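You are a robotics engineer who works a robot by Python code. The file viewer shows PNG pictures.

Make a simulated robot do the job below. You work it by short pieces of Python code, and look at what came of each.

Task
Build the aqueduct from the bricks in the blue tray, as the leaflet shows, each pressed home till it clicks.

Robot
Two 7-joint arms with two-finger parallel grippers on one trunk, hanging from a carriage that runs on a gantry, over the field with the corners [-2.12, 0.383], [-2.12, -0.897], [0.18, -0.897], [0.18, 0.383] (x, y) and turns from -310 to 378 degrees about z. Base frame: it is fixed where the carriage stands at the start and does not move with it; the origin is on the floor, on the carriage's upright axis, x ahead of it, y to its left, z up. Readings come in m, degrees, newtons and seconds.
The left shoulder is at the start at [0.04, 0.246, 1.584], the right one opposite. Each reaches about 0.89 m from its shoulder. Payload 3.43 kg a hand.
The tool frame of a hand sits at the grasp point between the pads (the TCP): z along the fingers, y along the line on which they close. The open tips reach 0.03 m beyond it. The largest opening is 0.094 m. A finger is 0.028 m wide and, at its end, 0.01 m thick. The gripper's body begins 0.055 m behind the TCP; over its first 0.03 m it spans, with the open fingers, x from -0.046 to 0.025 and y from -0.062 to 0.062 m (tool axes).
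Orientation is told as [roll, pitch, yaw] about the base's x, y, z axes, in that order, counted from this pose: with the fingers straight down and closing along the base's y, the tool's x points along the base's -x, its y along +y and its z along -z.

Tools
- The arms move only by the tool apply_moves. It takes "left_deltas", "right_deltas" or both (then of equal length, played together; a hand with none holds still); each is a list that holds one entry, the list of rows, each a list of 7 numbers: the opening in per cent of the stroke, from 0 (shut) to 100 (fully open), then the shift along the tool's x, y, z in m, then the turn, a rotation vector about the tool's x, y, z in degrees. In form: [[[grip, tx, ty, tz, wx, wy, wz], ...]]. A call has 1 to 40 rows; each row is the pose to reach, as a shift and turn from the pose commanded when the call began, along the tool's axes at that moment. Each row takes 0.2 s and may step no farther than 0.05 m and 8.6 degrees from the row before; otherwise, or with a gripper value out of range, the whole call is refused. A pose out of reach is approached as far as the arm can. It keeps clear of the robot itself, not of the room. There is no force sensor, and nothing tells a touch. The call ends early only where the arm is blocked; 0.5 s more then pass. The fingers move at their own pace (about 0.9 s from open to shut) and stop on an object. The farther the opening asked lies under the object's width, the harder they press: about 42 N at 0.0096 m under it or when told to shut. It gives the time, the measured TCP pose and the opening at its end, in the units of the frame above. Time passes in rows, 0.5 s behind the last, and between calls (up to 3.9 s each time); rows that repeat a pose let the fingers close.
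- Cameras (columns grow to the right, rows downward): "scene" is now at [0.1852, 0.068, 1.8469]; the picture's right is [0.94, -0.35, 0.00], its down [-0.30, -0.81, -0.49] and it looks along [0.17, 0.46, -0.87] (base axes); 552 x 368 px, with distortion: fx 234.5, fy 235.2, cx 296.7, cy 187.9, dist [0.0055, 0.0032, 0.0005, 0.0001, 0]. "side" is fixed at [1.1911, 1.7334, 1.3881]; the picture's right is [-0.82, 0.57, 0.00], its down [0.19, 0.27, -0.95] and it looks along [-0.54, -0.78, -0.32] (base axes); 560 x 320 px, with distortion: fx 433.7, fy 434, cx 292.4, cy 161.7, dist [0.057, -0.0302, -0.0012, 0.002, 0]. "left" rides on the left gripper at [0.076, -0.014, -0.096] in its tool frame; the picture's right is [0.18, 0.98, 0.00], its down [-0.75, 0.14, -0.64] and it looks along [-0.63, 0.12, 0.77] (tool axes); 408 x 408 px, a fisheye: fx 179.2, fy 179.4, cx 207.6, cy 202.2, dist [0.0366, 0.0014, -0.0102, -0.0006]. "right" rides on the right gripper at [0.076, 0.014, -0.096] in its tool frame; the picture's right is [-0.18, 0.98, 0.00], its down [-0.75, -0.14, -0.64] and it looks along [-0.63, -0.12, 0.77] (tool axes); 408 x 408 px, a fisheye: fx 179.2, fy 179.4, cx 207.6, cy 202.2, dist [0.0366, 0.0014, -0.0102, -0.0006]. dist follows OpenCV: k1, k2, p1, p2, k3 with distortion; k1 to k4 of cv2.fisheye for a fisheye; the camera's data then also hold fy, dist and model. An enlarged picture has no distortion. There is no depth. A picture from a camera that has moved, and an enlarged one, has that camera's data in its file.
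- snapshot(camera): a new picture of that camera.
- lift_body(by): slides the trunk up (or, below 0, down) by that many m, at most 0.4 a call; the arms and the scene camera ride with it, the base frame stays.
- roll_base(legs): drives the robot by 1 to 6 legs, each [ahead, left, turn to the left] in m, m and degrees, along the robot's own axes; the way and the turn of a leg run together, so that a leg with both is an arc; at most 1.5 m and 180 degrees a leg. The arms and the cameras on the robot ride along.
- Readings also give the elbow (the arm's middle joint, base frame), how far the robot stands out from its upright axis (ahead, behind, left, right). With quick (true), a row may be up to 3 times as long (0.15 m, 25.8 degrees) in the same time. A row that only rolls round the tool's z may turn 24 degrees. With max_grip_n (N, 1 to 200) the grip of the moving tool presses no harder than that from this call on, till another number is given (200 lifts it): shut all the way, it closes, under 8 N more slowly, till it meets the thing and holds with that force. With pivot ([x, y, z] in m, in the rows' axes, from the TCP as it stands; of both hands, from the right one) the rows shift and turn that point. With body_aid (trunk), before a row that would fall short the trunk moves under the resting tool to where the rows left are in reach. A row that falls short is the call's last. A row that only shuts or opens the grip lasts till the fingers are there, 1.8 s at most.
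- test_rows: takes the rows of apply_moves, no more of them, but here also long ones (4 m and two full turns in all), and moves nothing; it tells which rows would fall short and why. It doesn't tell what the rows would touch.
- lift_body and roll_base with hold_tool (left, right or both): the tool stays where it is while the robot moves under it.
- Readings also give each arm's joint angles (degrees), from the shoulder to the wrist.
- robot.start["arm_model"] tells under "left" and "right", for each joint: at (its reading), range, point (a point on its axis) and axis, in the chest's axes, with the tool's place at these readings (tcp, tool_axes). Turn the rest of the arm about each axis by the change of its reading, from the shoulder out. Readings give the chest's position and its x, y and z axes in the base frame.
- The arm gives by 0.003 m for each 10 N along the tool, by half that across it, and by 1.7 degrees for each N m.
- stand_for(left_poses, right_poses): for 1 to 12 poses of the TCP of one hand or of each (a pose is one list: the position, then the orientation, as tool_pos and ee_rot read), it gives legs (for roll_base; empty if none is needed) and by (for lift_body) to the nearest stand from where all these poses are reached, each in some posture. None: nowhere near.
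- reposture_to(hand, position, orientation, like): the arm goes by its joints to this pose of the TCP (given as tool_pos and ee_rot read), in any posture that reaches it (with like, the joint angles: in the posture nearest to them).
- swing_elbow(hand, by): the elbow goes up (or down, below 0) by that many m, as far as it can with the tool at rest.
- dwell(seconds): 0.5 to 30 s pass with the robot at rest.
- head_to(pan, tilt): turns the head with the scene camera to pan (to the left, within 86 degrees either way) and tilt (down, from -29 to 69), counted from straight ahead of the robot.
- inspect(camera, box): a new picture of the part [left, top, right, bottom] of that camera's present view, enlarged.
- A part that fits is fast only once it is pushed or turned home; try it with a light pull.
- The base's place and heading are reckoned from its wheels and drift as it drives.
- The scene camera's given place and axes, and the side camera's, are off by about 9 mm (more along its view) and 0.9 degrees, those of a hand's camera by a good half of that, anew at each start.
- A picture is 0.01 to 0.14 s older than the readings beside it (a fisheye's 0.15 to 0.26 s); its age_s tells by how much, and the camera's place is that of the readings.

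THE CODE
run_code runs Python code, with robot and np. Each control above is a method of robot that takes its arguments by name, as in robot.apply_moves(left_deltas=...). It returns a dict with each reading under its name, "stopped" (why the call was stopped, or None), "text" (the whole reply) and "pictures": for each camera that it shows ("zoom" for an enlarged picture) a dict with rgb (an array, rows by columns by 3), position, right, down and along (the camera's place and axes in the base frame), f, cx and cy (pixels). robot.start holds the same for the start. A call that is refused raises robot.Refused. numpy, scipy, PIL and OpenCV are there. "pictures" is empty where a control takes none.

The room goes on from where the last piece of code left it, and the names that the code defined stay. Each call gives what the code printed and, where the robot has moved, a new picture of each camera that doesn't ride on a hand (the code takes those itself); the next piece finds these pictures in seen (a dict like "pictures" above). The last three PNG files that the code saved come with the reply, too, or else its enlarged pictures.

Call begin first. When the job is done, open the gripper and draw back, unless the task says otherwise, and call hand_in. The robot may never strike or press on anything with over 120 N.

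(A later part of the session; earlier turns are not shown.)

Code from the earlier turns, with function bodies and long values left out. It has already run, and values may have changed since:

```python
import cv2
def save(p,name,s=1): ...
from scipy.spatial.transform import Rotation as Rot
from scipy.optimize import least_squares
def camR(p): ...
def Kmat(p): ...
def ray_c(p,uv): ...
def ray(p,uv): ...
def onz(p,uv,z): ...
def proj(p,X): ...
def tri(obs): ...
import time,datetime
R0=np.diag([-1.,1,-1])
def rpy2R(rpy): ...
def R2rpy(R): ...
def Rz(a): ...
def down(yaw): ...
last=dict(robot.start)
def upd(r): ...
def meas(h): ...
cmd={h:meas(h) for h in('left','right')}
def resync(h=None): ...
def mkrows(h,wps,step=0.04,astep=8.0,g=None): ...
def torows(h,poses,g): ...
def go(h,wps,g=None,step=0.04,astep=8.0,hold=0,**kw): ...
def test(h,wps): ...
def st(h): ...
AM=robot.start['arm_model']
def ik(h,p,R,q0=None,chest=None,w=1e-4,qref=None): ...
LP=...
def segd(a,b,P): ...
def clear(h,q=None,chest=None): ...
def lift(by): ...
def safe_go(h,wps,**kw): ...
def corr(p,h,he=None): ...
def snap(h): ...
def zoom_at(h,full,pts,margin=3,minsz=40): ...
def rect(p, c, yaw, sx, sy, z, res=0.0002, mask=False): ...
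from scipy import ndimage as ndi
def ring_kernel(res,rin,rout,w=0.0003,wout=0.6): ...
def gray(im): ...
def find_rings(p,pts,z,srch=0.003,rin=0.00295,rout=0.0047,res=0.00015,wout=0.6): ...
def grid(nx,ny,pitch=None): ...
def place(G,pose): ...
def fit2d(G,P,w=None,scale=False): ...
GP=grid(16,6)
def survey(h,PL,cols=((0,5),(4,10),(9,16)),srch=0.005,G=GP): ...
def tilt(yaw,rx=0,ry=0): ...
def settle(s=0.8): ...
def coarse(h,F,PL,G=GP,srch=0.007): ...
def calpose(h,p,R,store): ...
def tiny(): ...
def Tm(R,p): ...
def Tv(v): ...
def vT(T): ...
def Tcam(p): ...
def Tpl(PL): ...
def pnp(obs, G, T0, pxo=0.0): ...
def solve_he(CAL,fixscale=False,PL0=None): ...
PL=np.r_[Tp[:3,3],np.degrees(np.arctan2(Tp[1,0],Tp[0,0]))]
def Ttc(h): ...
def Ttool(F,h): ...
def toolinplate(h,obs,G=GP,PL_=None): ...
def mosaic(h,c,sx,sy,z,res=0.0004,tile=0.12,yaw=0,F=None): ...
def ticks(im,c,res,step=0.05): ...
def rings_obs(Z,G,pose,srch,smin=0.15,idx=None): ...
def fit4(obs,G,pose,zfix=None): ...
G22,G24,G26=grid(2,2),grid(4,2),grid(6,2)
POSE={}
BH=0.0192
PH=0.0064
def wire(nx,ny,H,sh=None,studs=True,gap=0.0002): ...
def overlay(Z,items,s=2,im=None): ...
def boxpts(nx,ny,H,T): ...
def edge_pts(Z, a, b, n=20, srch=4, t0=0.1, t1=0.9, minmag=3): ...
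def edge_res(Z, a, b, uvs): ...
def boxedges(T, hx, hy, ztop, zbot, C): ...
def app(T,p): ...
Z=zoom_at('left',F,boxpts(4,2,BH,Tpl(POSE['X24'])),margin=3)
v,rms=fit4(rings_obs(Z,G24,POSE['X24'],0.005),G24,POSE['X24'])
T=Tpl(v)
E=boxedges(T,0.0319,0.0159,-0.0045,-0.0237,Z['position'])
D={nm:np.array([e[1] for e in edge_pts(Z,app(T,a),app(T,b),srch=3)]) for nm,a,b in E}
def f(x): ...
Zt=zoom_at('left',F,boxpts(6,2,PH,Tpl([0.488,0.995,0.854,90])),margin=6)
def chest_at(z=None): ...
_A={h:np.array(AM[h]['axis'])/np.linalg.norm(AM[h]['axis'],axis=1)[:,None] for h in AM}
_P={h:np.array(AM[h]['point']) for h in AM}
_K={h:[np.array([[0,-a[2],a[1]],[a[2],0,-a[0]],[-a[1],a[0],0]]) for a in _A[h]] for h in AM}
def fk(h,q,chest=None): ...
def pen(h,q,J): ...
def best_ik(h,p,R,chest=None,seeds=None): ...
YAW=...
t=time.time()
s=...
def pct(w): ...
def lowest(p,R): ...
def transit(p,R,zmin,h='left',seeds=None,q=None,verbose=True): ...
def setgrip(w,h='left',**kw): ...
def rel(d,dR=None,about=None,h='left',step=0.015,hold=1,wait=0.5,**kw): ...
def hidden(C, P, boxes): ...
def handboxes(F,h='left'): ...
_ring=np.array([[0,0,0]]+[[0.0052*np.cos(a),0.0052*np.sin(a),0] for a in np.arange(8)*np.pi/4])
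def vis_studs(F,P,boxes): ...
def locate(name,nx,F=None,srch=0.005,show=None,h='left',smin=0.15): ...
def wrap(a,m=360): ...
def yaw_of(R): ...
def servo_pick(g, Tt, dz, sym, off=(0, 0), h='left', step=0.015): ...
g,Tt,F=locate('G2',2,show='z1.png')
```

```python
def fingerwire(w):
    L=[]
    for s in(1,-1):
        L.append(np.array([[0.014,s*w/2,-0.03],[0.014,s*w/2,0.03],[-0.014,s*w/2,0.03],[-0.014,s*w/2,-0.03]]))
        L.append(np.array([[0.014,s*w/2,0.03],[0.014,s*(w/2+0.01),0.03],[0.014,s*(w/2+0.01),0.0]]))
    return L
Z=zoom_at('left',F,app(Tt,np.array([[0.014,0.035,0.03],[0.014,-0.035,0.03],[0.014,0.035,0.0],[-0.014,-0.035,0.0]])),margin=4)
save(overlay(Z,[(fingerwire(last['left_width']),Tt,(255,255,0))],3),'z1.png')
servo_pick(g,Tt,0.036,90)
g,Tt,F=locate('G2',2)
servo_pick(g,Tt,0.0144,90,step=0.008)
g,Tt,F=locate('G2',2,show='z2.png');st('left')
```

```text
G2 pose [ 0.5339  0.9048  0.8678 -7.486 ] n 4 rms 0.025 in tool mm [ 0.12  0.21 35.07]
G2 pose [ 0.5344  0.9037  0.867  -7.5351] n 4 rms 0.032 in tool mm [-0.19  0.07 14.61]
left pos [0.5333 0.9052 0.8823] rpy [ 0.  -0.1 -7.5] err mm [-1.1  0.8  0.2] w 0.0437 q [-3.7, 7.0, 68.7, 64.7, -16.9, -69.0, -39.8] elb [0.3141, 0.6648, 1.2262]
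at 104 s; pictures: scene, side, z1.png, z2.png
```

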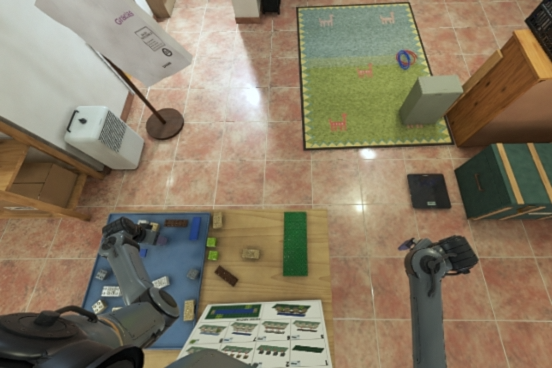

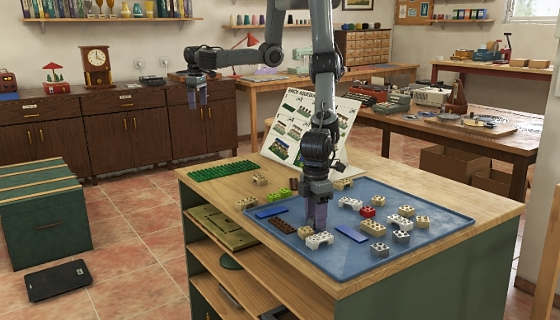

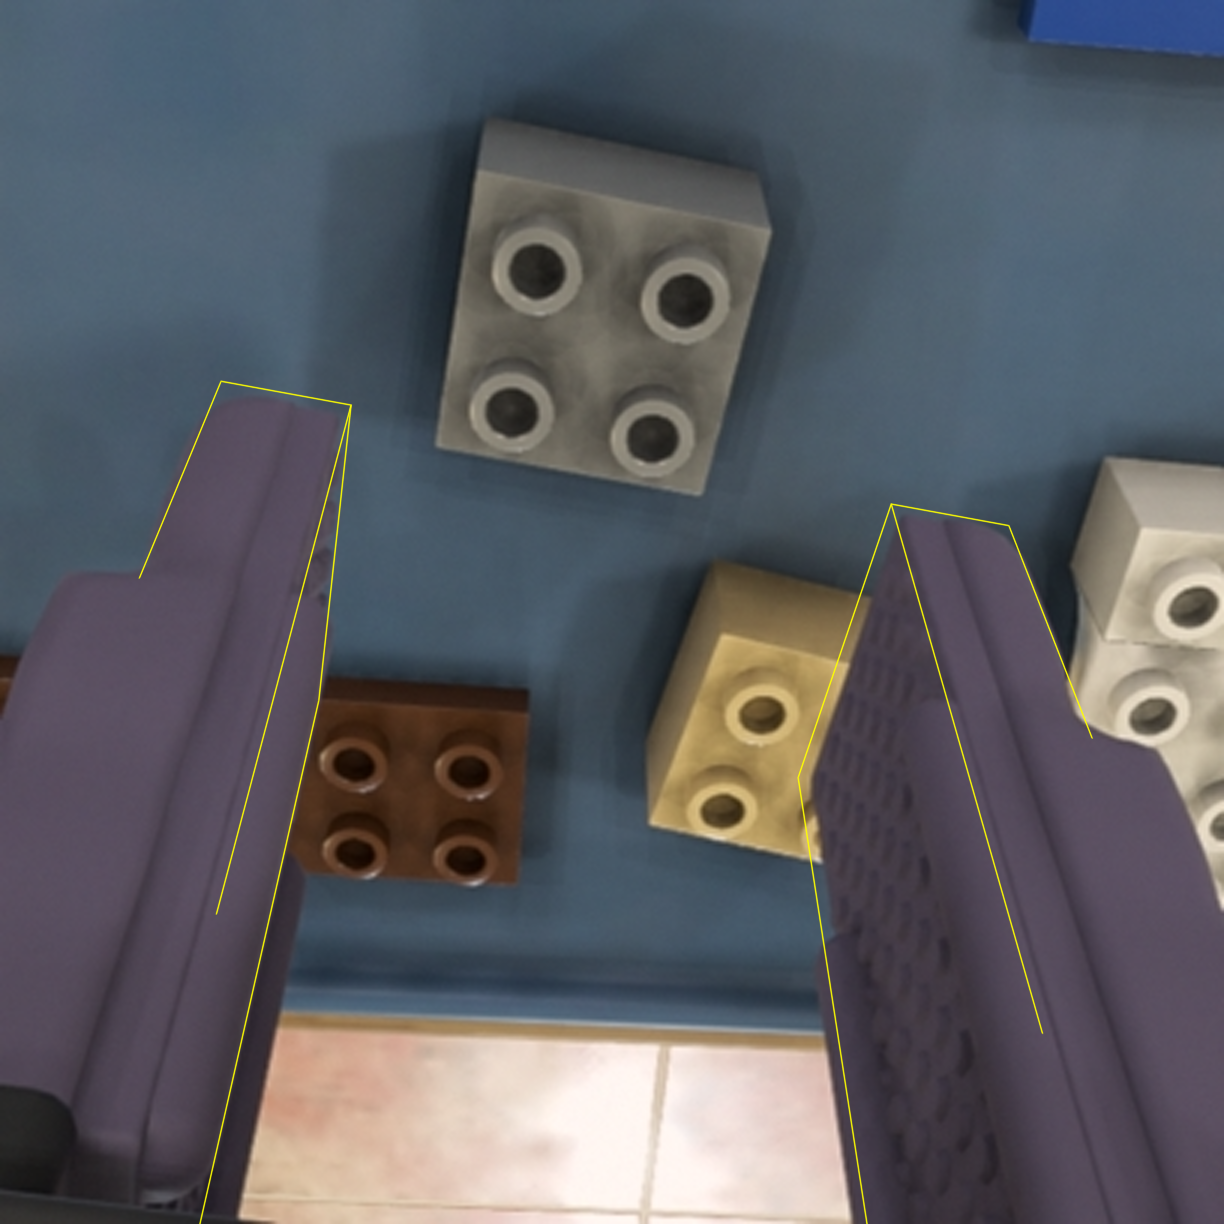

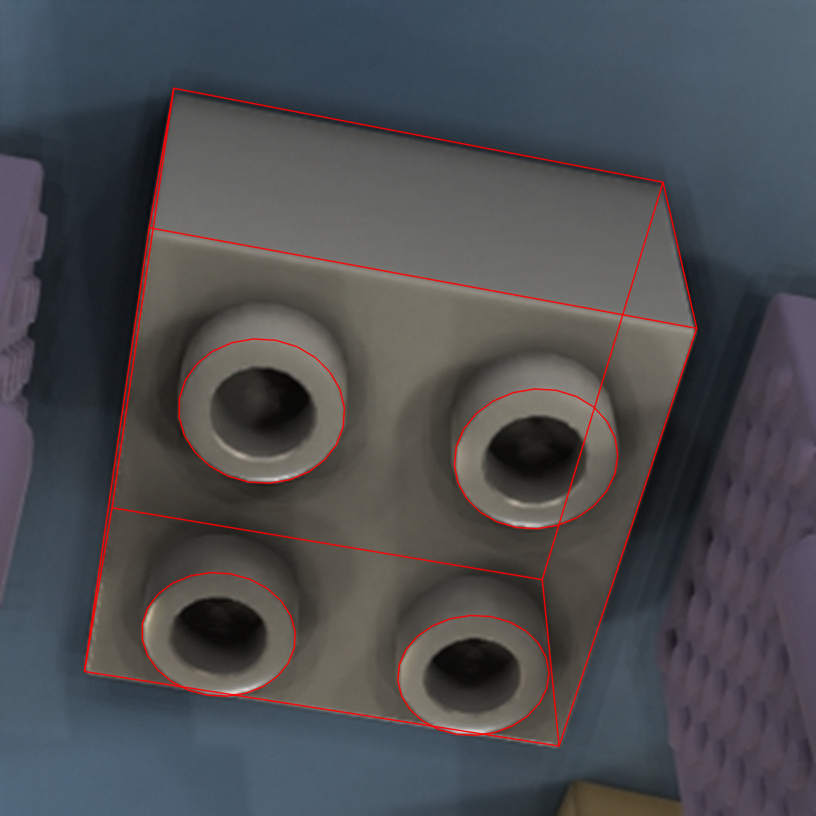

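```python
def find_rings3(Z,T,G,idx,srch,**kw):
    # ring search in the frame T of an object (its stud tops are z=0)
    Ti=np.linalg.inv(T);R=Ti[:3,:3]@camR(Z);Zl=dict(Z);Zl['position']=app(Ti,np.array(Z['position']));Zl['right'],Zl['down'],Zl['along']=R.T
    out=[]
    for i in idx:
        o=find_rings(Zl,G[[i]],G[i,2],srch,**kw)[0]
        if o is not None: out.append(dict(i=i,X=o[0],s=o[1],uv=proj(Zl,o[0])[0],cam=Z['raw'],Z=Z))
    return out
def fit6(obs,G,T0,sig_tilt=None,Tprior=None):
    d=np.array([ray(o['Z'],o['uv'])[0] for o in obs]);C=np.array([o['Z']['position'] for o in obs]);Gi=G[[o['i'] for o in obs]]
    def f(v):
        T=T0@Tv(v);c=app(T,Gi)-C;r=(c-d*(c*d).sum(1)[:,None]).ravel()*1000
        if sig_tilt: r=np.r_[r,np.degrees((Tprior[:3,:3].T@T[:3,2])[:2])/sig_tilt*0.03]
        return r
    s=least_squares(f,np.zeros(6),loss='soft_l1',f_scale=0.06,x_scale=[.01]*3+[.001]*3)
    e=np.linalg.norm(s.fun[:3*len(obs)].reshape(-1,3),axis=1)
    return T0@Tv(s.x),e
def desc(T):
    e=Rot.from_matrix(T[:3,:3]).as_euler('xyz',degrees=True)
    return 'mm %s deg %s'%(np.round(T[:3,3]*1000,2),np.round(e,2))
HELD={}
Tflip=Tm(R0,[0,0,0])
def inhand(F=None,h='left',show=None,srch=0.003,sig=0.5,quiet=False):
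    F=F or snap(h);Tt=Ttool(F,h);nx=HELD['nx'];G=grid(nx,2);T=Tt@HELD['T']
    Z=zoom_at(h,F,boxpts(nx,2,HELD['H'],T),margin=4)
    for it in range(2):
        idx=vis_studs(F,app(T,G),handboxes(F,h)[:1])
        obs=[o for o in find_rings3(Z,T,G,idx,srch if it==0 else 0.001) if o['s']>0.12]
        if len(obs)<3: save(Z,'fail.png',2);raise RuntimeError('few studs in hand %d'%len(obs))
        T,e=fit6(obs,G,T,sig,Tt@HELD['T0'])
        if len(obs)>4 and e.max()>0.15:
            obs=[o for o,x in zip(obs,e) if x<0.15];T,e=fit6(obs,G,T,sig,Tt@HELD['T0'])
    HELD['T']=np.linalg.inv(Tt)@T
    if not quiet: print('in hand',desc(Tflip@HELD['T']),'n',len(obs),'e',np.round(e.max(),3),'w',last[h+'_width'])
    if show: save(overlay(Z,[(wire(nx,2,HELD['H'],gap=0.0004),T,(255,0,0))],2),show)
    return T,F
def close_on(name,nx,g,Tt,h='left'):
    sym=90 if nx==2 else 180
    y=yaw_of(Tt[:3,:3]);g=np.array(g);g[3]=y+wrap(g[3]-y,sym)
    T=np.linalg.inv(Tt)@Tpl(g)
    HELD.update(name=name,nx=nx,H=PH if name[0] in'BL' else BH,T=T,T0=T.copy())
    setgrip(0.034,h);setgrip(0.0,h);settle(0.5)
close_on('G2',2,g,Tt);print('before',desc(Tflip@HELD['T']))
inhand();st('left')
rel([0,0,0.01],step=0.005,wait=0);rel([0,0,0.07],step=0.025)
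T,F=inhand(show='z1.png');inhand(F,sig=None);st('left')
```

```text
before mm [  0.19   0.07 -14.61] deg [-0.04 -0.03 -0.25]
in hand mm [  0.51   0.23 -14.78] deg [-0.2  -1.12 -0.32] n 4 e 0.049 w 0.0306
left pos [0.5333 0.9052 0.8823] rpy [ 0.  -0.1 -7.5] err mm [-1.1  0.8  0.2] w 0.0306 q [-3.7, 7.0, 68.7, 64.7, -16.9, -69.0, -39.8] elb [0.3141, 0.6648, 1.2262]
in hand mm [  0.68   0.2  -15.15] deg [-0.21 -1.1  -0.3 ] n 4 e 0.048 w 0.0306
in hand mm [  0.75   0.22 -15.26] deg [-0.25 -1.33 -0.33] n 4 e 0.041 w 0.0306
left pos [0.5332 0.9054 0.9635] rpy [ 0.  -0.1 -7.5] err mm [-1.2  1.   1.4] w 0.0306 q [-2.0, 1.6, 74.9, 83.3, -22.6, -83.8, -39.4] elb [0.3114, 0.6379, 1.2228]
at 109 s; pictures: scene, side, z1.png
```

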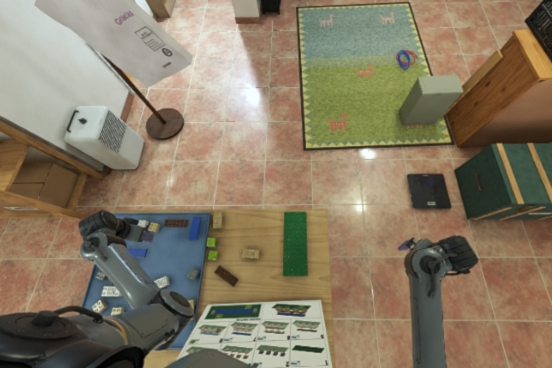

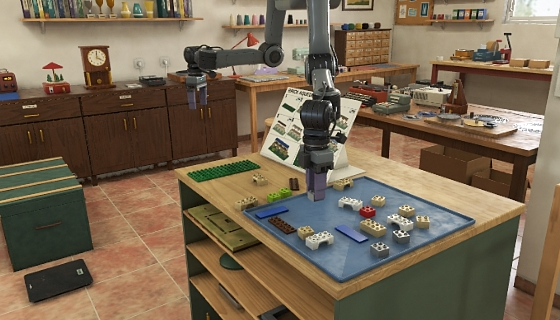

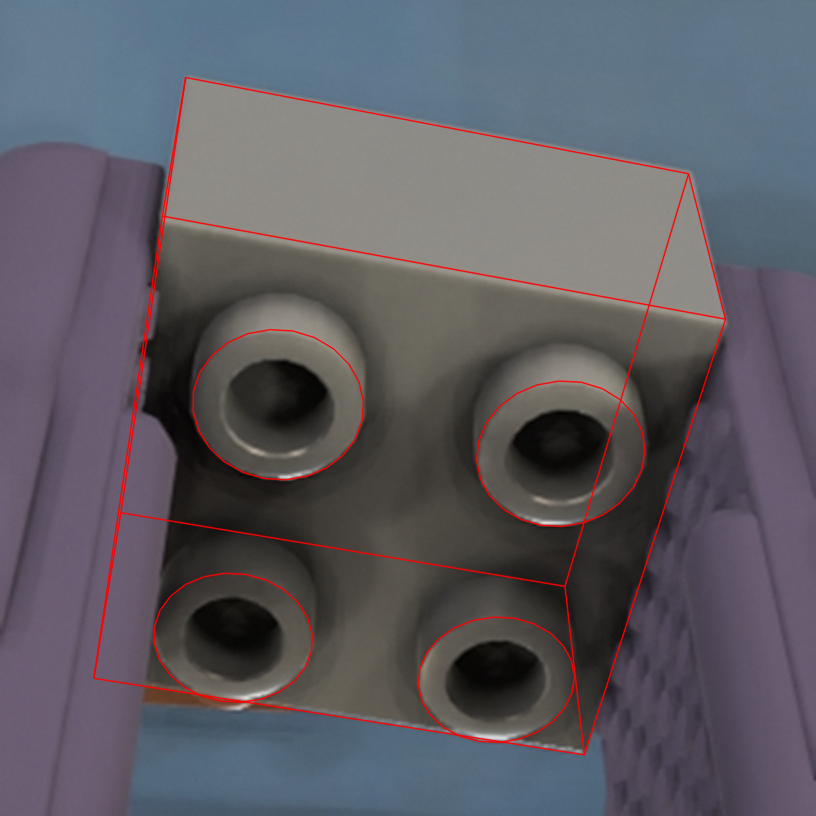

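```python
SH=0.0045
def seg_obs(Z,T,segs,boxes,srch=4,n=16,minmag=2.0):
    out=[]
    for nm,a,b in segs:
        A,B=app(T,a),app(T,b)
        if np.linalg.norm(np.diff(proj(Z,np.array([A,B])),axis=0))<12: continue
        e=edge_pts(Z,A,B,n=n,srch=srch,minmag=minmag,t0=0.08,t1=0.92)
        if not e: continue
        P=np.array([A+t*(B-A) for t,_,_ in e]);keep=~hidden(Z['position'],P,boxes) if boxes else np.ones(len(P),bool)
        if keep.sum()>=3: out.append(dict(nm=nm,a=a,b=b,Z=Z,uv=np.array([x[1] for x in e])[keep]))
    return out
def fitall(obs,G,eobs,T0,sig_tilt,Tprior,we=0.5):
    if obs:
        d=np.array([ray(o['Z'],o['uv'])[0] for o in obs]);C=np.array([o['Z']['position'] for o in obs]);Gi=G[[o['i'] for o in obs]]
    ed=[ray(e['Z'],e['uv']) for e in eobs]
    def parts(v):
        T=T0@Tv(v);r=np.zeros(0)
        if obs: c=app(T,Gi)-C;r=(c-d*(c*d).sum(1)[:,None]).ravel()*1000
        es=[]
        for e,dd in zip(eobs,ed):
            a,b=app(T,e['a']),app(T,e['b']);n=np.cross(dd,b-a);n/=np.linalg.norm(n,axis=1)[:,None]
            es.append(n@(a-np.array(e['Z']['position']))*1000)
        return r,es,np.degrees((Tprior[:3,:3].T@T[:3,2])[:2])/sig_tilt*0.04
    def rob(r,c=0.08): return np.sign(r)*c*np.sqrt(np.log1p((r/c)**2))
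    def f(v):
        r,es,p=parts(v);return np.concatenate([rob(r,0.12)]+[we*rob(e) for e in es]+[p])
    s=least_squares(f,np.zeros(6),x_scale=[.01]*3+[.001]*3)
    r,es,p=parts(s.x)
    return T0@Tv(s.x),np.linalg.norm(r.reshape(-1,3),axis=1),{e['nm']:round(float(np.median(x)),2) for e,x in zip(eobs,es)}
def bricksegs(T,nx,H,C,studs=True):
    hx,hy=nx*0.008-0.00015,0.016-0.00015;zt=-SH if studs else 0.
    E=boxedges(T,hx,hy,zt,zt-H,C);c=app(np.linalg.inv(T),np.array(C));sx=np.sign(c[0])
    if H>0.01: E+=[(('vert',s),np.array([sx*hx,s*hy,zt]),np.array([sx*hx,s*hy,zt-H])) for s in(1,-1)]
    return E
def studboxes(T,nx): return [(T,g+[-0.005,-0.005,-SH+0.0002],g+[0.005,0.005,0.0003]) for g in grid(nx,2)]
def fingerboxes(F,h='left'):
    T=Ttool(F,h);w=max(last[h+'_width'],0.0)/2;B=[(T,[-0.05,-0.07,-0.09],[0.027,0.07,-0.053])]
    for s in(1,-1):
        for y0,th,z1 in((0.0022,0.0125,0.031),(0.0022,0.019,0.012)):
            ys=sorted([s*(w-y0),s*(w+th)]);B.append((T,[-0.0155,ys[0],-0.06],[0.0155,ys[1],z1]))
    return B
def inhand(F=None,h='left',show=None,srch=0.003,sig=0.15,quiet=False):
    F=F or snap(h);Tt=Ttool(F,h);nx=HELD['nx'];G=grid(nx,2);T=Tt@HELD['T'];studs=HELD['name'][0]!='L'
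    Z=zoom_at(h,F,boxpts(nx,2,HELD['H'],T),margin=4);fb=fingerboxes(F,h)
    for it in range(3):
        obs=[]
        if studs:
            idx=vis_studs(F,app(T,G),fb[:1])
            obs=[o for o in find_rings3(Z,T,G,idx,srch if it==0 else 0.001) if o['s']>0.1]
            if len(obs)<3: save(Z,'fail.png',2);raise RuntimeError('few studs in hand %d'%len(obs))
            if it==0: T,e=fit6(obs,G,T,sig,Tt@HELD['T0'])
        eo=seg_obs(Z,T,bricksegs(T,nx,HELD['H'],Z['position'],studs),fb+(studboxes(T,nx) if studs else []),srch=(5 if it==0 else 3))
        T,e,ee=fitall(obs,G,eo,T,sig,Tt@HELD['T0'])
    HELD['T']=np.linalg.inv(Tt)@T
    if not quiet: print('in hand',desc(Tflip@HELD['T']),'rings',np.round(e,2),'edges',list(ee.values()),'w',last[h+'_width'])
    if show: save(overlay(Z,[(wire(nx,2,HELD['H'],gap=0.0003,sh=SH if studs else 0.,studs=studs),T,(255,0,0))],2),show)
    return T,F
T,F=inhand(sig=3);T,F=inhand(F,show='z1.png')
```

```text
in hand mm [  0.7    0.21 -15.13] deg [-0.06 -0.76 -0.15] rings [0.07 0.05 0.03 0.07] edges [0.22, 0.26, 0.0, -0.04, 0.03] w 0.0306
in hand mm [  0.85   0.28 -15.11] deg [-0.04 -0.25 -0.08] rings [0.19 0.17 0.02 0.04] edges [0.11, 0.22, 0.02, -0.07, 0.05] w 0.0306
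at 109 s; pictures: z1.png
```

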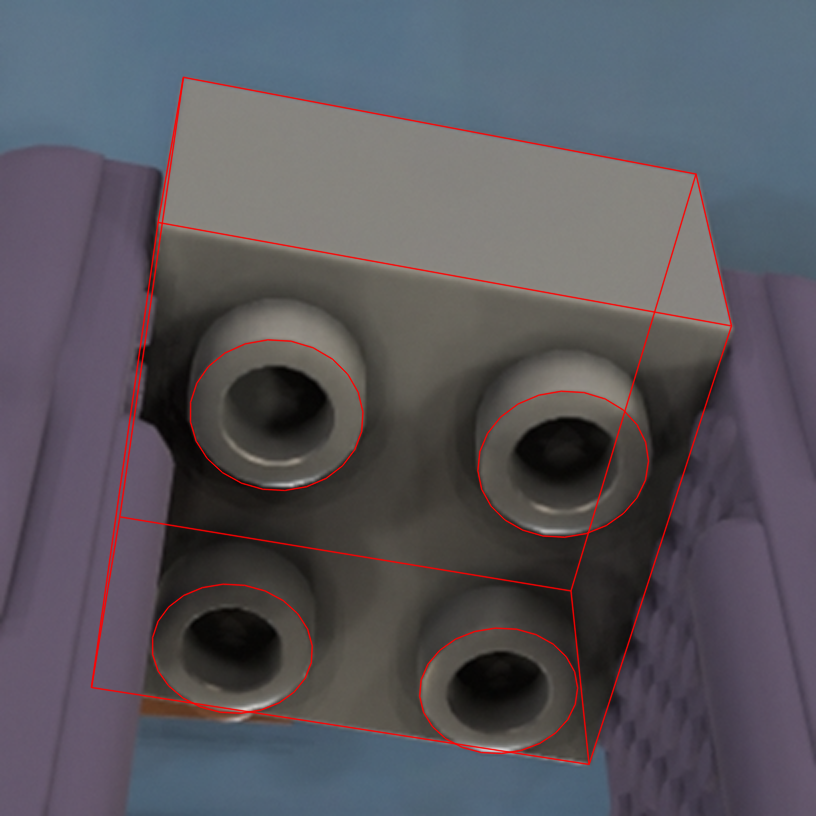

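```python
BUILT=[]   # dict(name,nx,x,y,z (stud top level in the plate frame),H)
def built_T(b): return Tm(np.eye(3),[b['x'],b['y'],b['z']])
def model_studs():
    P=[GP]+[grid(b['nx'],2)+[b['x'],b['y'],b['z']] for b in BUILT if b['name'][0]!='L']
    P=np.vstack(P);ok=np.ones(len(P),bool)
    for b in BUILT:
        ok&=~((abs(P[:,0]-b['x'])<b['nx']*0.008)&(abs(P[:,1]-b['y'])<0.016)&(P[:,2]<b['z']-0.001)&(P[:,2]>b['z']-0.0201))
    return P[ok]
def built_boxes(Tp):
    B=[]
    for b in BUILT:
        B.append((Tp@built_T(b),[-b['nx']*0.008,-0.016,-SH-b['H']],[b['nx']*0.008,0.016,-SH]))
        if b['name'][0]!='L': B.append((Tp@built_T(b),[-b['nx']*0.008+.003,-0.013,-SH],[b['nx']*0.008-.003,0.013,-0.0003]))
    return B
TP=Tpl(PL)
def see_plate(F,h='left',extra=(),srch=0.004,show=None,quiet=False,base_only=True):
    global TP
    T=TP.copy();G=model_studs()
    if base_only: G=G[G[:,2]<0.001]
    idx=vis_studs(F,app(T,G),fingerboxes(F,h)+built_boxes(T)+list(extra))
    P=app(T,G[idx]);C=np.array(F['position'])
    el=np.degrees(np.arctan2(C[2]-P[:,2],np.hypot(*(P-C)[:,:2].T)));idx=idx[el>30]
    uv=proj(F,app(T,G[idx]));groups=[np.arange(len(idx))]
    # split into tiles of at most ~120 px
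    done=[]
    while groups:
        g=groups.pop();sp=np.ptp(uv[g],axis=0)
        if sp.max()>115 and len(g)>4:
            a=sp.argmax();m=(uv[g,a].max()+uv[g,a].min())/2;groups+=[g[uv[g,a]<=m],g[uv[g,a]>m]]
        else: done.append(g)
    done=sorted([g for g in done if len(g)>=2],key=len,reverse=True)[:4]
    Zs=[(zoom_at(h,F,app(T,G[idx[g]]),margin=11),idx[g]) for g in done]
    for it in range(2):
        obs=[]
        for Z,ii in Zs: obs+=[o for o in find_rings3(Z,T,G,ii,srch if it==0 else 0.001) if o['s']>0.25]
        if len(obs)<8: raise RuntimeError('few plate studs %d'%len(obs))
        T,e=fit6(obs,G,T,0.3,np.eye(4))
        good=e<max(0.12,np.median(e)*3);obs=[o for o,k in zip(obs,good) if k];T,e=fit6(obs,G,T,0.3,np.eye(4))
    if not quiet: print('plate',desc(T),'n',len(obs),'/',len(idx),'rms %.3f'%np.sqrt((e**2).mean()))
    if np.sqrt((e**2).mean())>0.15: raise RuntimeError('bad plate fit')
    TP=T
    if show:
        t=np.linspace(0,2*np.pi,17);L=[G[o['i']]+np.c_[0.0047*np.cos(t),0.0047*np.sin(t),0*t] for o in obs]
        save(overlay(F,[(L,T,(255,255,0))],2.5),show)
    return T
def heldbox(T): return [(T,[-HELD['nx']*0.008,-0.016,-SH-HELD['H']],[HELD['nx']*0.008,0.016,0])]
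def look(tgt,h='left',show=None,quiet=True,srch=0.004):
    F=snap(h);Tb,_=inhand(F,h,show=show,quiet=quiet,srch=0.002)
    Tp=see_plate(F,h,heldbox(Tb),quiet=quiet,srch=srch,show=('p_'+show if show else None))
    Tg=Tp@Tm(np.eye(3),tgt)
    E=np.linalg.inv(Tg)@Tb
    k=round(np.degrees(np.arctan2(E[1,0],E[0,0]))/90);Tg=Tg@Tm(Rz(90*k),[0,0,0]);E=Tm(Rz(90*k),[0,0,0])@np.linalg.inv(Tg)@Tb@Tm(Rz(-90*k),[0,0,0])
    Tt=Ttool(F,h)
    print('brick-seat',desc(E),'| hand',np.round((Tflip@HELD['T'])[:3,3]*1000,2),'| cmd z %.4f read-cmd'%cmd[h][0][2],np.round(((Tt[:3,3]+meas(h)[0])/2-cmd[h][0])*1000,1),'| plate',np.round(Tp[:3,3]*1000,1),round(np.degrees(np.arctan2(Tp[1,0],Tp[0,0])),2))
    return dict(F=F,Tb=Tb,Tp=Tp,Tg=Tg,E=E,Tt=Tt)
def align(L,dz,h='left',step=0.012,tilt=True,bias=(0,0)):
    # move so that the held brick stands dz above its seat
    Td=L['Tg'].copy();Td[:3,3]+=L['Tp'][:3,:3]@[bias[0],bias[1],dz]
    dR=Td[:3,:3]@L['Tb'][:3,:3].T
    if not tilt: dR=Rz(np.degrees(Rot.from_matrix(dR).as_rotvec()[2]))
    d=Td[:3,3]-L['Tb'][:3,3];about=cmd[h][0]+(L['Tb'][:3,3]-L['Tt'][:3,3])
    rel(d,dR,about,h=h,step=step)
def hover_over(tgt,dz=0.035,yaw=0,zmin=0.90):
    Tb=TP@Tm(Rz(yaw),np.array(tgt)+[0,0,dz]);Tt=Tb@np.linalg.inv(HELD['T'])
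    transit(Tt[:3,3],down(yaw_of(Tt[:3,:3])),zmin)
tgt=[0.096,0,0.0192]
hover_over(tgt,0.06)
L=look(tgt,show='a.png',quiet=False)
```

```text
transit q [  6   2 -17  75 -24 -80  62] cost 0.2 lowest 0.915 leaflet 0.136
   at [0.6224 0.3502 0.9451] [-0.2, 0.0, 0.4] [  6   2 -17  76 -21 -80  58] t 111.8
in hand mm [  0.88   0.3  -15.  ] deg [-0.11 -0.16 -0.14] rings [0.21 0.21 0.02 0.05] edges [0.03, 0.2, 0.02, -0.05, 0.06] w 0.0305
plate mm [527.9  349.67 849.59] deg [ 0.05 -0.03  0.31] n 48 / 49 rms 0.042
brick-seat mm [-0.2  -0.57 59.76] deg [-0.26 -0.22 -0.13] | hand [  0.88   0.3  -15.  ] | cmd z 0.9450 read-cmd [ 0.4 -0.3 -0.6] | plate [527.9 349.7 849.6] 0.31
at 112 s; pictures: scene, side, a.png, p_a.png
```

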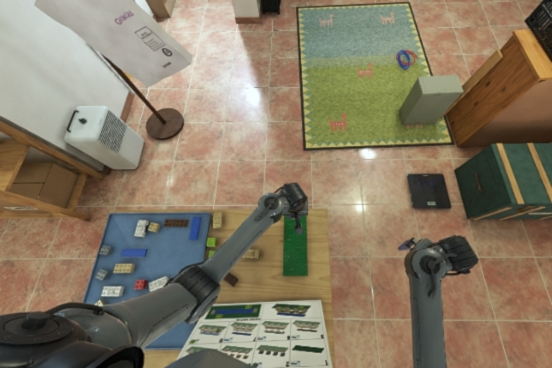

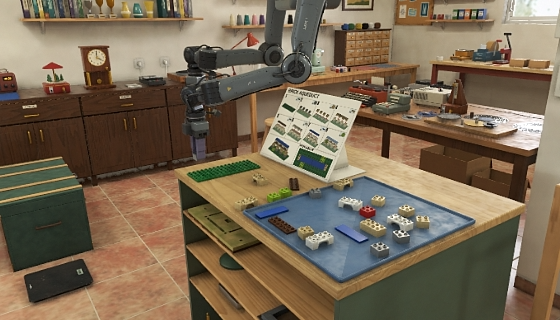

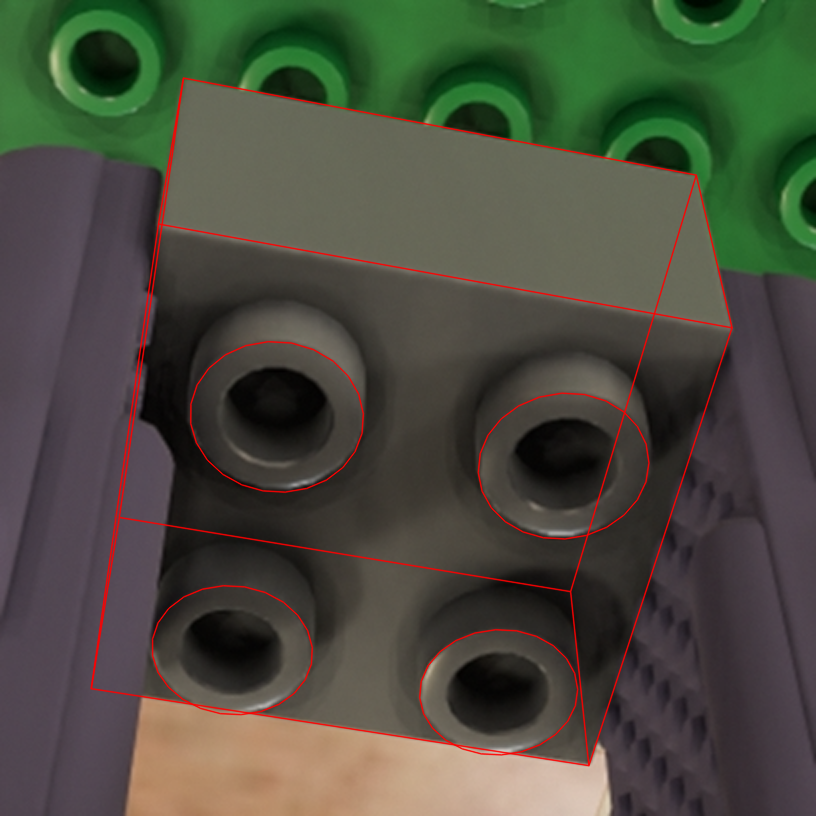

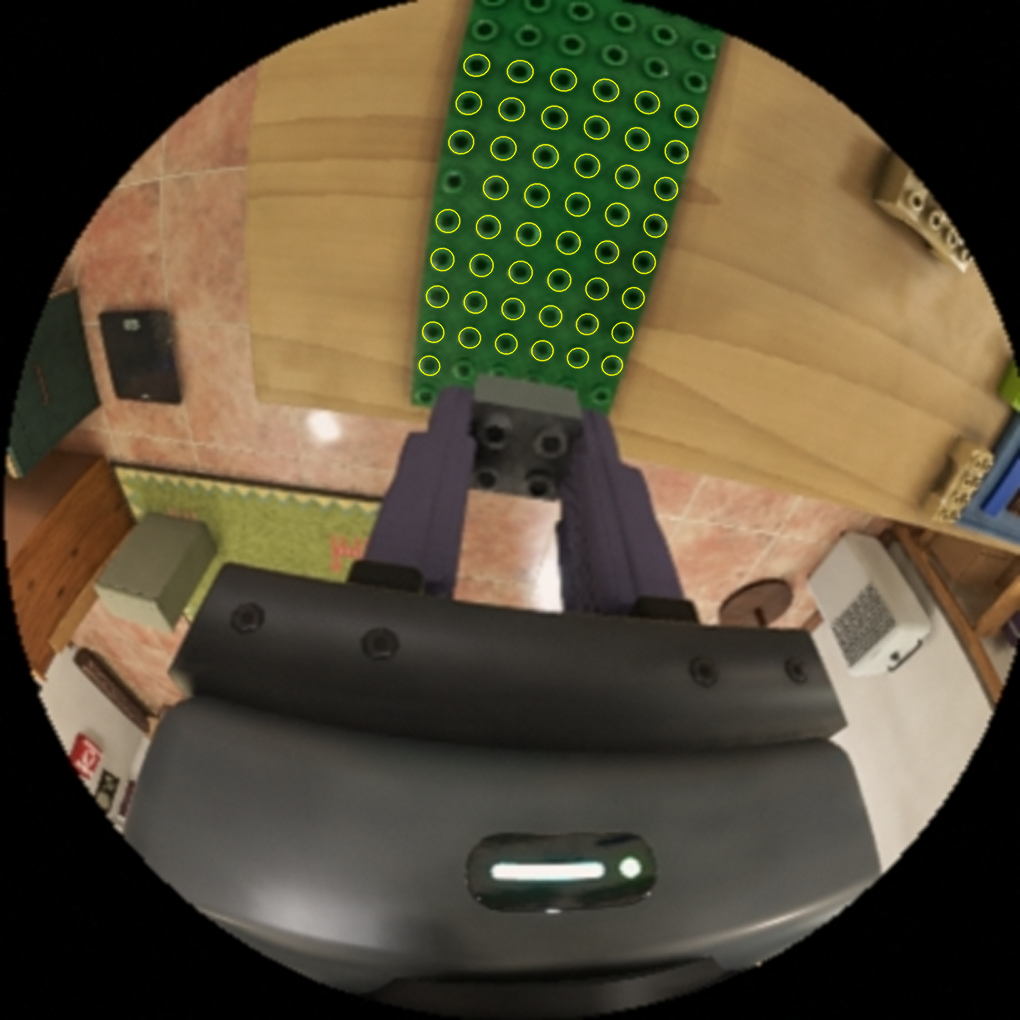

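```python
align(L,0.015,tilt=False);L=look(tgt)
align(L,0.007,tilt=False);L=look(tgt)
align(L,0.0055,tilt=False);L=look(tgt)
z0=cmd['left'][0][2]-L['E'][2,3]
for i in range(4):
    rel([0,0,-0.0015],step=0.001);L=look(tgt)
    print('    commanded height above seat %.1f mm'%((cmd['left'][0][2]-z0)*1000))
L=look(tgt,show='a.png')
```

```text
brick-seat mm [ 0.3   0.44 14.15] deg [-0.2  -0.2  -0.09] | hand [  1.     0.26 -15.34] | cmd z 0.9002 read-cmd [-0.3 -0.1 -0.8] | plate [526.9 348.4 850.6] 0.38
brick-seat mm [-0.69  0.49  7.58] deg [-0.15 -0.28 -0.06] | hand [  0.88   0.29 -15.02] | cmd z 0.8931 read-cmd [-0.4  0.1 -0.6] | plate [527.3 349.7 851.5] 0.36
brick-seat mm [ 0.93 -0.68  5.54] deg [-0.22 -0.17  0.47] | hand [  0.88   0.29 -15.03] | cmd z 0.8910 read-cmd [ 0.  -0.6 -0.1] | plate [526.9 349.1 851.3] 0.33
brick-seat mm [ 0.78 -0.54  3.75] deg [-0.15 -0.19  0.48] | hand [  0.88   0.29 -15.02] | cmd z 0.8895 read-cmd [-0.5 -0.2 -0.9] | plate [526.4 349.4 850.2] 0.35
    commanded height above seat 4.0 mm
brick-seat mm [ 0.56 -0.6   3.73] deg [-0.2  -0.25  0.46] | hand [  0.88   0.29 -15.02] | cmd z 0.8880 read-cmd [-0.8 -0.3  0.6] | plate [526.5 349.3 850.3] 0.36
    commanded height above seat 2.5 mm
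brick-seat mm [ 0.65 -0.66  3.6 ] deg [ 0.   -0.05  0.53] | hand [  0.88   0.29 -15.03] | cmd z 0.8865 read-cmd [-0.6 -0.   1.7] | plate [526.4 349.9 849.8] 0.41
    commanded height above seat 1.0 mm
brick-seat mm [ 0.73 -0.61  3.64] deg [-0.04  0.03  0.56] | hand [  0.87   0.29 -15.02] | cmd z 0.8850 read-cmd [-0.6 -1.   3.5] | plate [526.2 348.1 850.1] 0.33
    commanded height above seat -0.5 mm
brick-seat mm [ 0.73 -0.61  3.64] deg [-0.03  0.03  0.56] | hand [  0.87   0.29 -15.02] | cmd z 0.8850 read-cmd [-0.6 -1.   3.5] | plate [526.3 348.1 850.1] 0.33
at 121 s; pictures: scene, side, a.png, p_a.png
```

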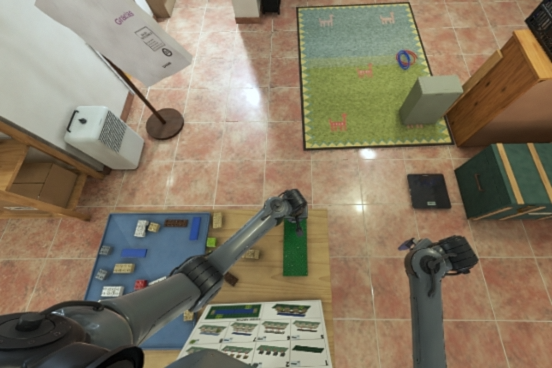

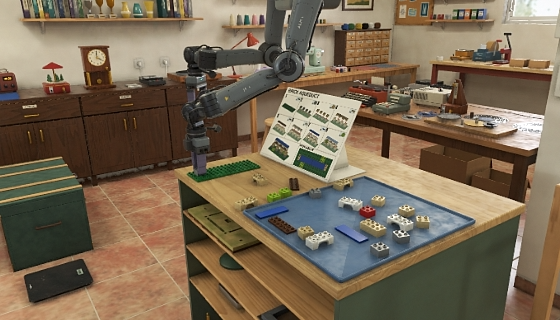

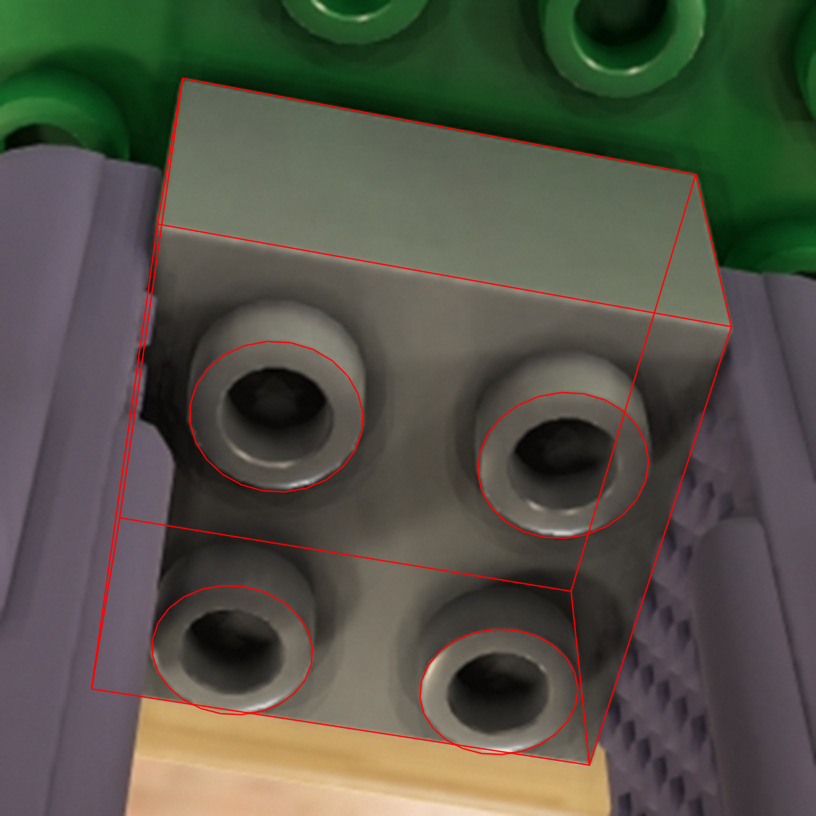

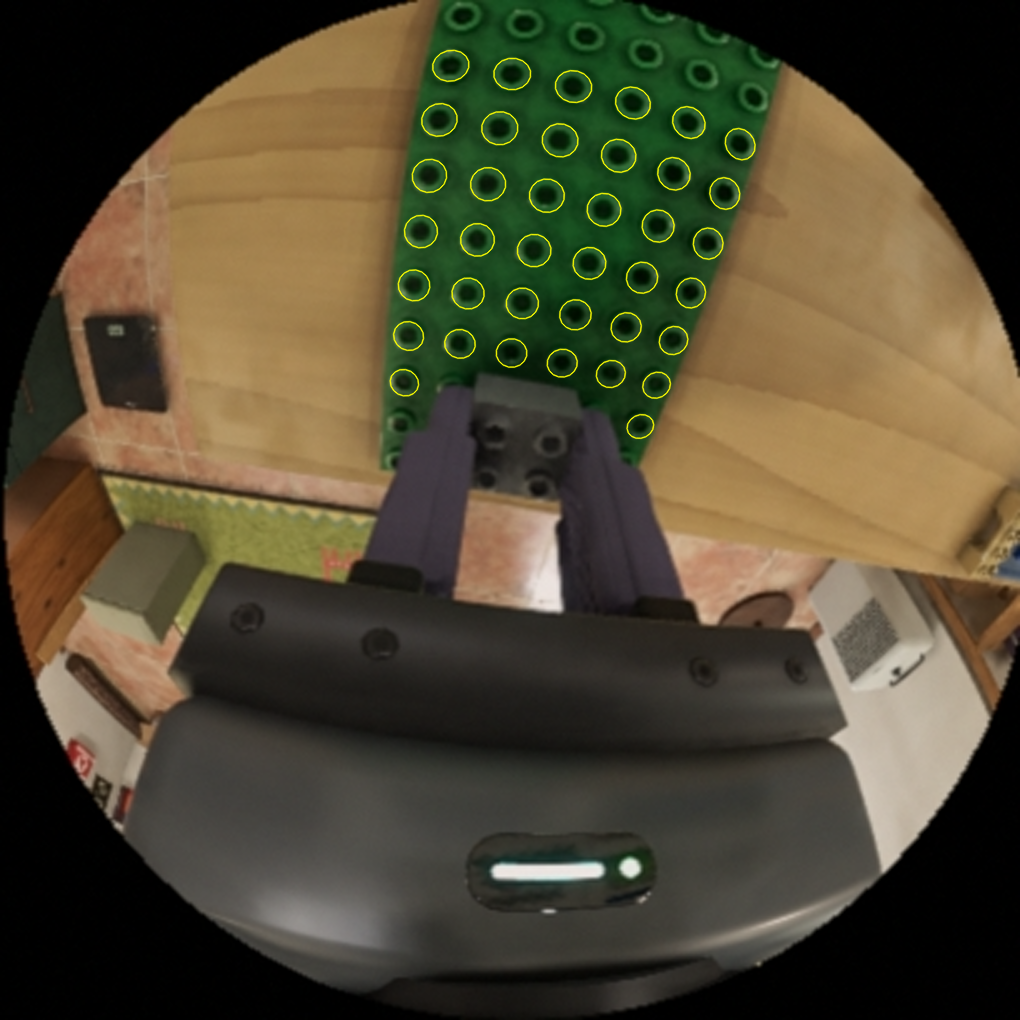

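```python
def nudge(L,dz,gain=0.7,h='left'):
    E=L['E'];Rp=L['Tp'][:3,:3];yaw=np.degrees(np.arctan2(E[1,0],E[0,0]))
    d=Rp@np.array([-gain*E[0,3],-gain*E[1,3],0 if dz is None else dz-E[2,3]])
    about=cmd[h][0]+(L['Tb'][:3,3]-L['Tt'][:3,3])
    rel(d,Rz(-gain*yaw) if abs(yaw)>0.15 else None,about,h=h,step=0.012)
    print('   nudge',np.round(d*1000,2),'q',last[h+'_joint angles'])
rel([0,0,0.007],step=0.003);L=look(tgt);st('left')
for i in range(4):
    nudge(L,None);L=look(tgt)
tiny()
```

```text
brick-seat mm [ 0.19 -0.44  7.14] deg [-0.  -0.2  0.5] | hand [  0.88   0.29 -15.03] | cmd z 0.8920 read-cmd [-0.1 -0.1 -0.1] | plate [526.6 349.5 851. ] 0.41
left pos [0.6233 0.3496 0.8916] rpy [-0.1 -0.1  0.9] err mm [ 0.6 -0.1 -0.4] w 0.0305 q [9.4, 2.4, -20.6, 63.1, -16.8, -70.3, 57.2] elb [0.3776, 0.5683, 1.2295]
   nudge [-0.14  0.31 -0.  ] q [9.5, 2.4, -20.7, 63.1, -17.0, -70.3, 57.0]
brick-seat mm [ 0.29 -0.44  7.3 ] deg [-0.11 -0.26  0.02] | hand [  0.88   0.29 -15.03] | cmd z 0.8920 read-cmd [-0.2 -0.3 -0.2] | plate [525.9 350.  850.7] 0.4
   nudge [-0.2   0.31  0.  ] q [9.5, 2.4, -20.7, 63.1, -17.0, -70.2, 57.0]
brick-seat mm [ 0.26 -0.4   7.17] deg [-0.2  -0.17  0.03] | hand [  0.88   0.29 -15.03] | cmd z 0.8920 read-cmd [-0.1 -0.6 -0.2] | plate [525.9 350.  850.7] 0.41
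   nudge [-0.18  0.28  0.  ] q [9.2, 2.5, -20.7, 63.4, -17.0, -70.3, 57.0]
brick-seat mm [-0.85  0.69  7.1 ] deg [-0.19 -0.17  0.05] | hand [  0.87   0.29 -15.01] | cmd z 0.8920 read-cmd [-1.4 -0.4  0.3] | plate [526.4 348.9 850.5] 0.4
   nudge [ 0.6  -0.48  0.  ] q [9.6, 2.4, -20.7, 62.9, -17.0, -70.2, 56.9]
brick-seat mm [ 0.88 -0.34  7.06] deg [-0.19 -0.18  0.06] | hand [  0.88   0.29 -15.02] | cmd z 0.8920 read-cmd [-0.1 -0.7  0.2] | plate [527.  348.6 851.4] 0.48
at 127 s; pictures: scene, side, n.png
```

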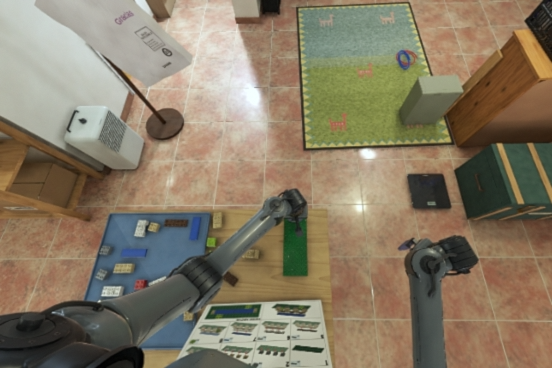

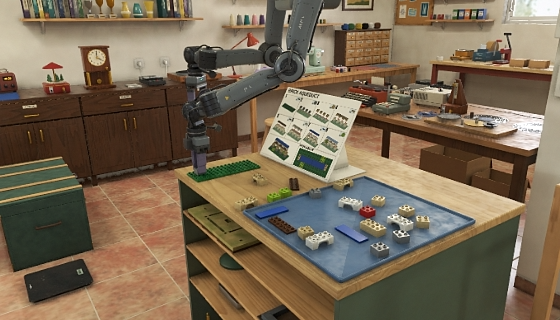

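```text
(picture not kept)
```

```python
def redo(L,dz,gain=1.0,up=0.008,h='left',bias=(0,0)):
    E=L['E'];Rp=L['Tp'][:3,:3];yaw=np.degrees(np.arctan2(E[1,0],E[0,0]))
    d=Rp@np.array([-gain*(E[0,3]-bias[0]),-gain*(E[1,3]-bias[1]),dz-E[2,3]])
    dR=Rz(-gain*yaw);p,R=cmd[h];about=p+(L['Tb'][:3,3]-L['Tt'][:3,3])
    p2=about+dR@(p-about)+d;R2=dR@R
    go(h,[(p2+[0,0,up],R2),(p2+[0,0,up],R2),(p2,R2)],step=0.003,hold=1);settle(0.5)
    print('   redo',np.round(d*1000,2),round(-gain*yaw,2))
redo(L,0.006,gain=0);L=look(tgt)
redo(L,0.006,gain=0);L=look(tgt)
for i in range(3):
    redo(L,0.006);L=look(tgt)
tiny()
```

```text
redo [ 0.   -0.   -1.06] 0.0
brick-seat mm [ 0.   -0.19  5.87] deg [-0.07 -0.27  0.05] | hand [  0.85   0.28 -14.98] | cmd z 0.8909 read-cmd [-0.8 -0.7 -0.3] | plate [527.1 349.  850.6] 0.45
   redo [0.   0.   0.13] 0.0
brick-seat mm [ 0.37 -0.12  6.26] deg [-0.2  -0.2   0.08] | hand [  0.86   0.28 -15.  ] | cmd z 0.8910 read-cmd [ 0.3 -0.4 -0.2] | plate [527.2 349.  850.5] 0.43
   redo [-0.37  0.12 -0.27] -0.08
brick-seat mm [ 0.19 -0.16  5.13] deg [-0.02 -0.26  0.07] | hand [  0.86   0.29 -15.  ] | cmd z 0.8908 read-cmd [ 0.  -0.2 -0.8] | plate [526.5 350.  850. ] 0.33
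   redo [-0.19  0.16  0.87] -0.07
brick-seat mm [-0.31  0.7   5.99] deg [-0.13 -0.28  0.1 ] | hand [  0.85   0.28 -14.99] | cmd z 0.8916 read-cmd [ 0.2 -0.1 -1.8] | plate [526.5 349.4 850.5] 0.34
   redo [ 0.32 -0.69  0.01] -0.1
brick-seat mm [ 0.04 -0.25  6.1 ] deg [-0.2  -0.21  0.11] | hand [  0.86   0.28 -15.  ] | cmd z 0.8917 read-cmd [-0.3 -0.  -1. ] | plate [527.1 349.2 850.8] 0.41
at 138 s; pictures: scene, side, n.png
```

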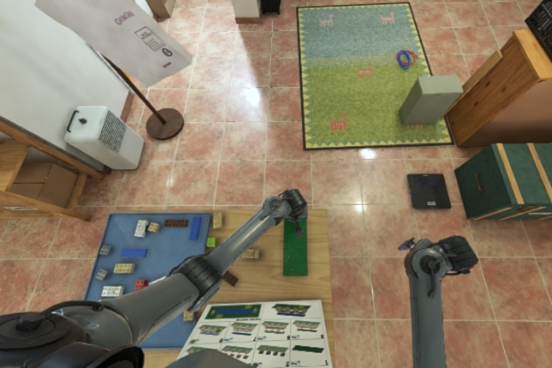

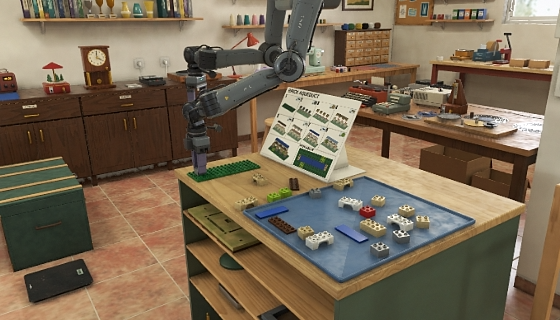

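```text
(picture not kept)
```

```python
z0=cmd['left'][0][2]-L['E'][2,3]
for d in (0.004,0.002,0.002,0.002):
    rel([0,0,-d],step=0.002);L=look(tgt)
    c=cmd['left'][0][2]-z0
    print('    commanded height above seat %.1f mm, force about %.0f N'%(c*1000,(L['E'][2,3]-c)/0.0003))
    if L['E'][2,3]<0.0006: break
tiny()
```

```text
brick-seat mm [ 0.17 -0.02  3.43] deg [-0.24 -0.27  0.11] | hand [  0.85   0.28 -14.99] | cmd z 0.8877 read-cmd [-0.3  0.   0.7] | plate [527.1 349.2 851.7] 0.47
    commanded height above seat 2.1 mm, force about 4 N
brick-seat mm [0.48 0.08 2.76] deg [-0.12 -0.46  0.05] | hand [  0.83   0.28 -14.97] | cmd z 0.8857 read-cmd [-0.8  0.6  1.8] | plate [525.9 348.8 850.4] 0.48
    commanded height above seat 0.1 mm, force about 9 N
brick-seat mm [0.61 0.09 2.44] deg [-0.04 -0.21  0.05] | hand [  0.83   0.29 -14.98] | cmd z 0.8837 read-cmd [-1.   0.7  3.8] | plate [525.3 349.4 850.9] 0.42
    commanded height above seat -1.9 mm, force about 14 N
brick-seat mm [0.53 0.16 0.18] deg [-0.15 -0.34  0.04] | hand [  0.74   0.28 -14.88] | cmd z 0.8817 read-cmd [-0.5  0.1  3.6] | plate [526.  349.  850.9] 0.42
    commanded height above seat -3.9 mm, force about 14 N
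at 143 s; pictures: scene, side, n.png
```

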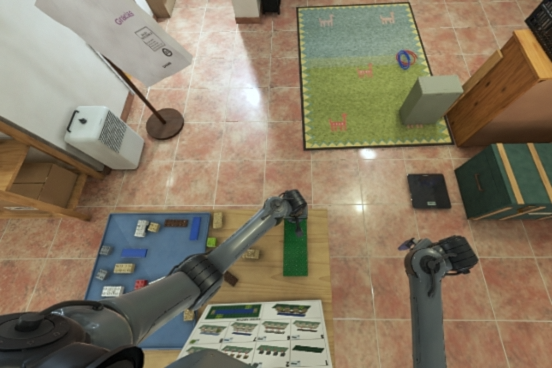

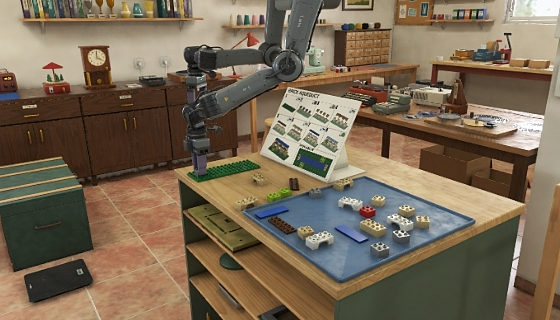

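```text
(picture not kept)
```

```python
for d in (0.002,0.002):
    rel([0,0,-d],step=0.002);L=look(tgt)
    c=cmd['left'][0][2]-z0
    print('    commanded height above seat %.1f mm, force about %.0f N'%(c*1000,(L['E'][2,3]-c)/0.0003))
for zc in (0.0,0.0015):
    rel([0,0,z0+zc-cmd['left'][0][2]],step=0.002);L=look(tgt,quiet=False)
tiny()
```

```text
brick-seat mm [ 0.69  0.11 -0.72] deg [-0.17 -0.28  0.08] | hand [  0.88   0.24 -15.21] | cmd z 0.8797 read-cmd [-0.5 -0.   5.1] | plate [526.1 348.9 850.9] 0.42
    commanded height above seat -5.9 mm, force about 17 N
brick-seat mm [ 0.55  0.14 -0.37] deg [-0.17 -0.3   0.05] | hand [  0.73   0.27 -14.85] | cmd z 0.8777 read-cmd [-0.4 -0.1  7.1] | plate [526.1 348.9 850.9] 0.43
    commanded height above seat -7.9 mm, force about 25 N
in hand mm [  0.88   0.24 -15.21] deg [-0.1  -0.44  0.11] rings [0.13 0.13 0.01 0.05] edges [-0.04, 0.02, 0.03, -0.06, 0.06] w 0.0305
plate mm [526.24 348.68 850.41] deg [ 0.1  -0.23  0.46] n 37 / 37 rms 0.044
brick-seat mm [ 0.7   0.13 -0.75] deg [-0.22 -0.26  0.07] | hand [  0.88   0.24 -15.21] | cmd z 0.8856 read-cmd [-0.5 -0.  -0.4] | plate [526.2 348.7 850.4] 0.46
in hand mm [  0.73   0.27 -14.84] deg [-0.11 -0.47  0.09] rings [0.13 0.13 0.02 0.05] edges [-0.03, 0.01, 0.03, -0.05, 0.06] w 0.0305
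plate mm [527.11 348.85 852.5 ] deg [-0.22 -0.36  0.48] n 38 / 38 rms 0.035
brick-seat mm [ 0.55  0.07 -0.38] deg [-0.06 -0.27  0.02] | hand [  0.73   0.27 -14.84] | cmd z 0.8871 read-cmd [-0.1  0.7  0.1] | plate [527.1 348.9 852.5] 0.48
at 147 s; pictures: scene, side, n.png
```

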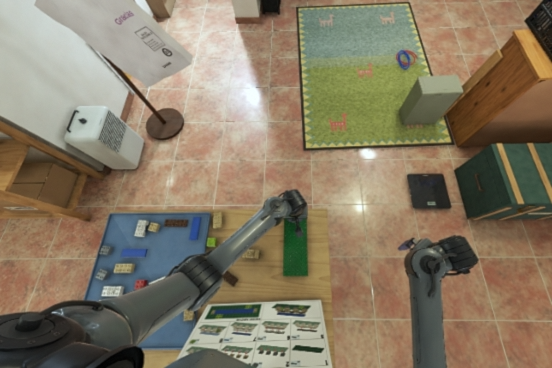

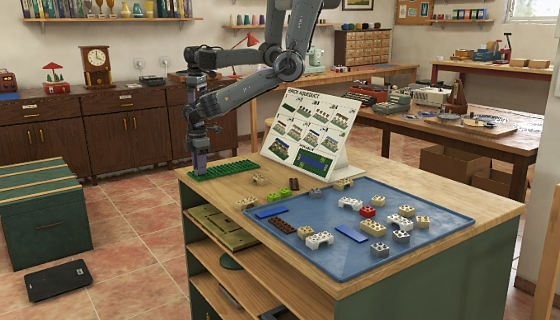

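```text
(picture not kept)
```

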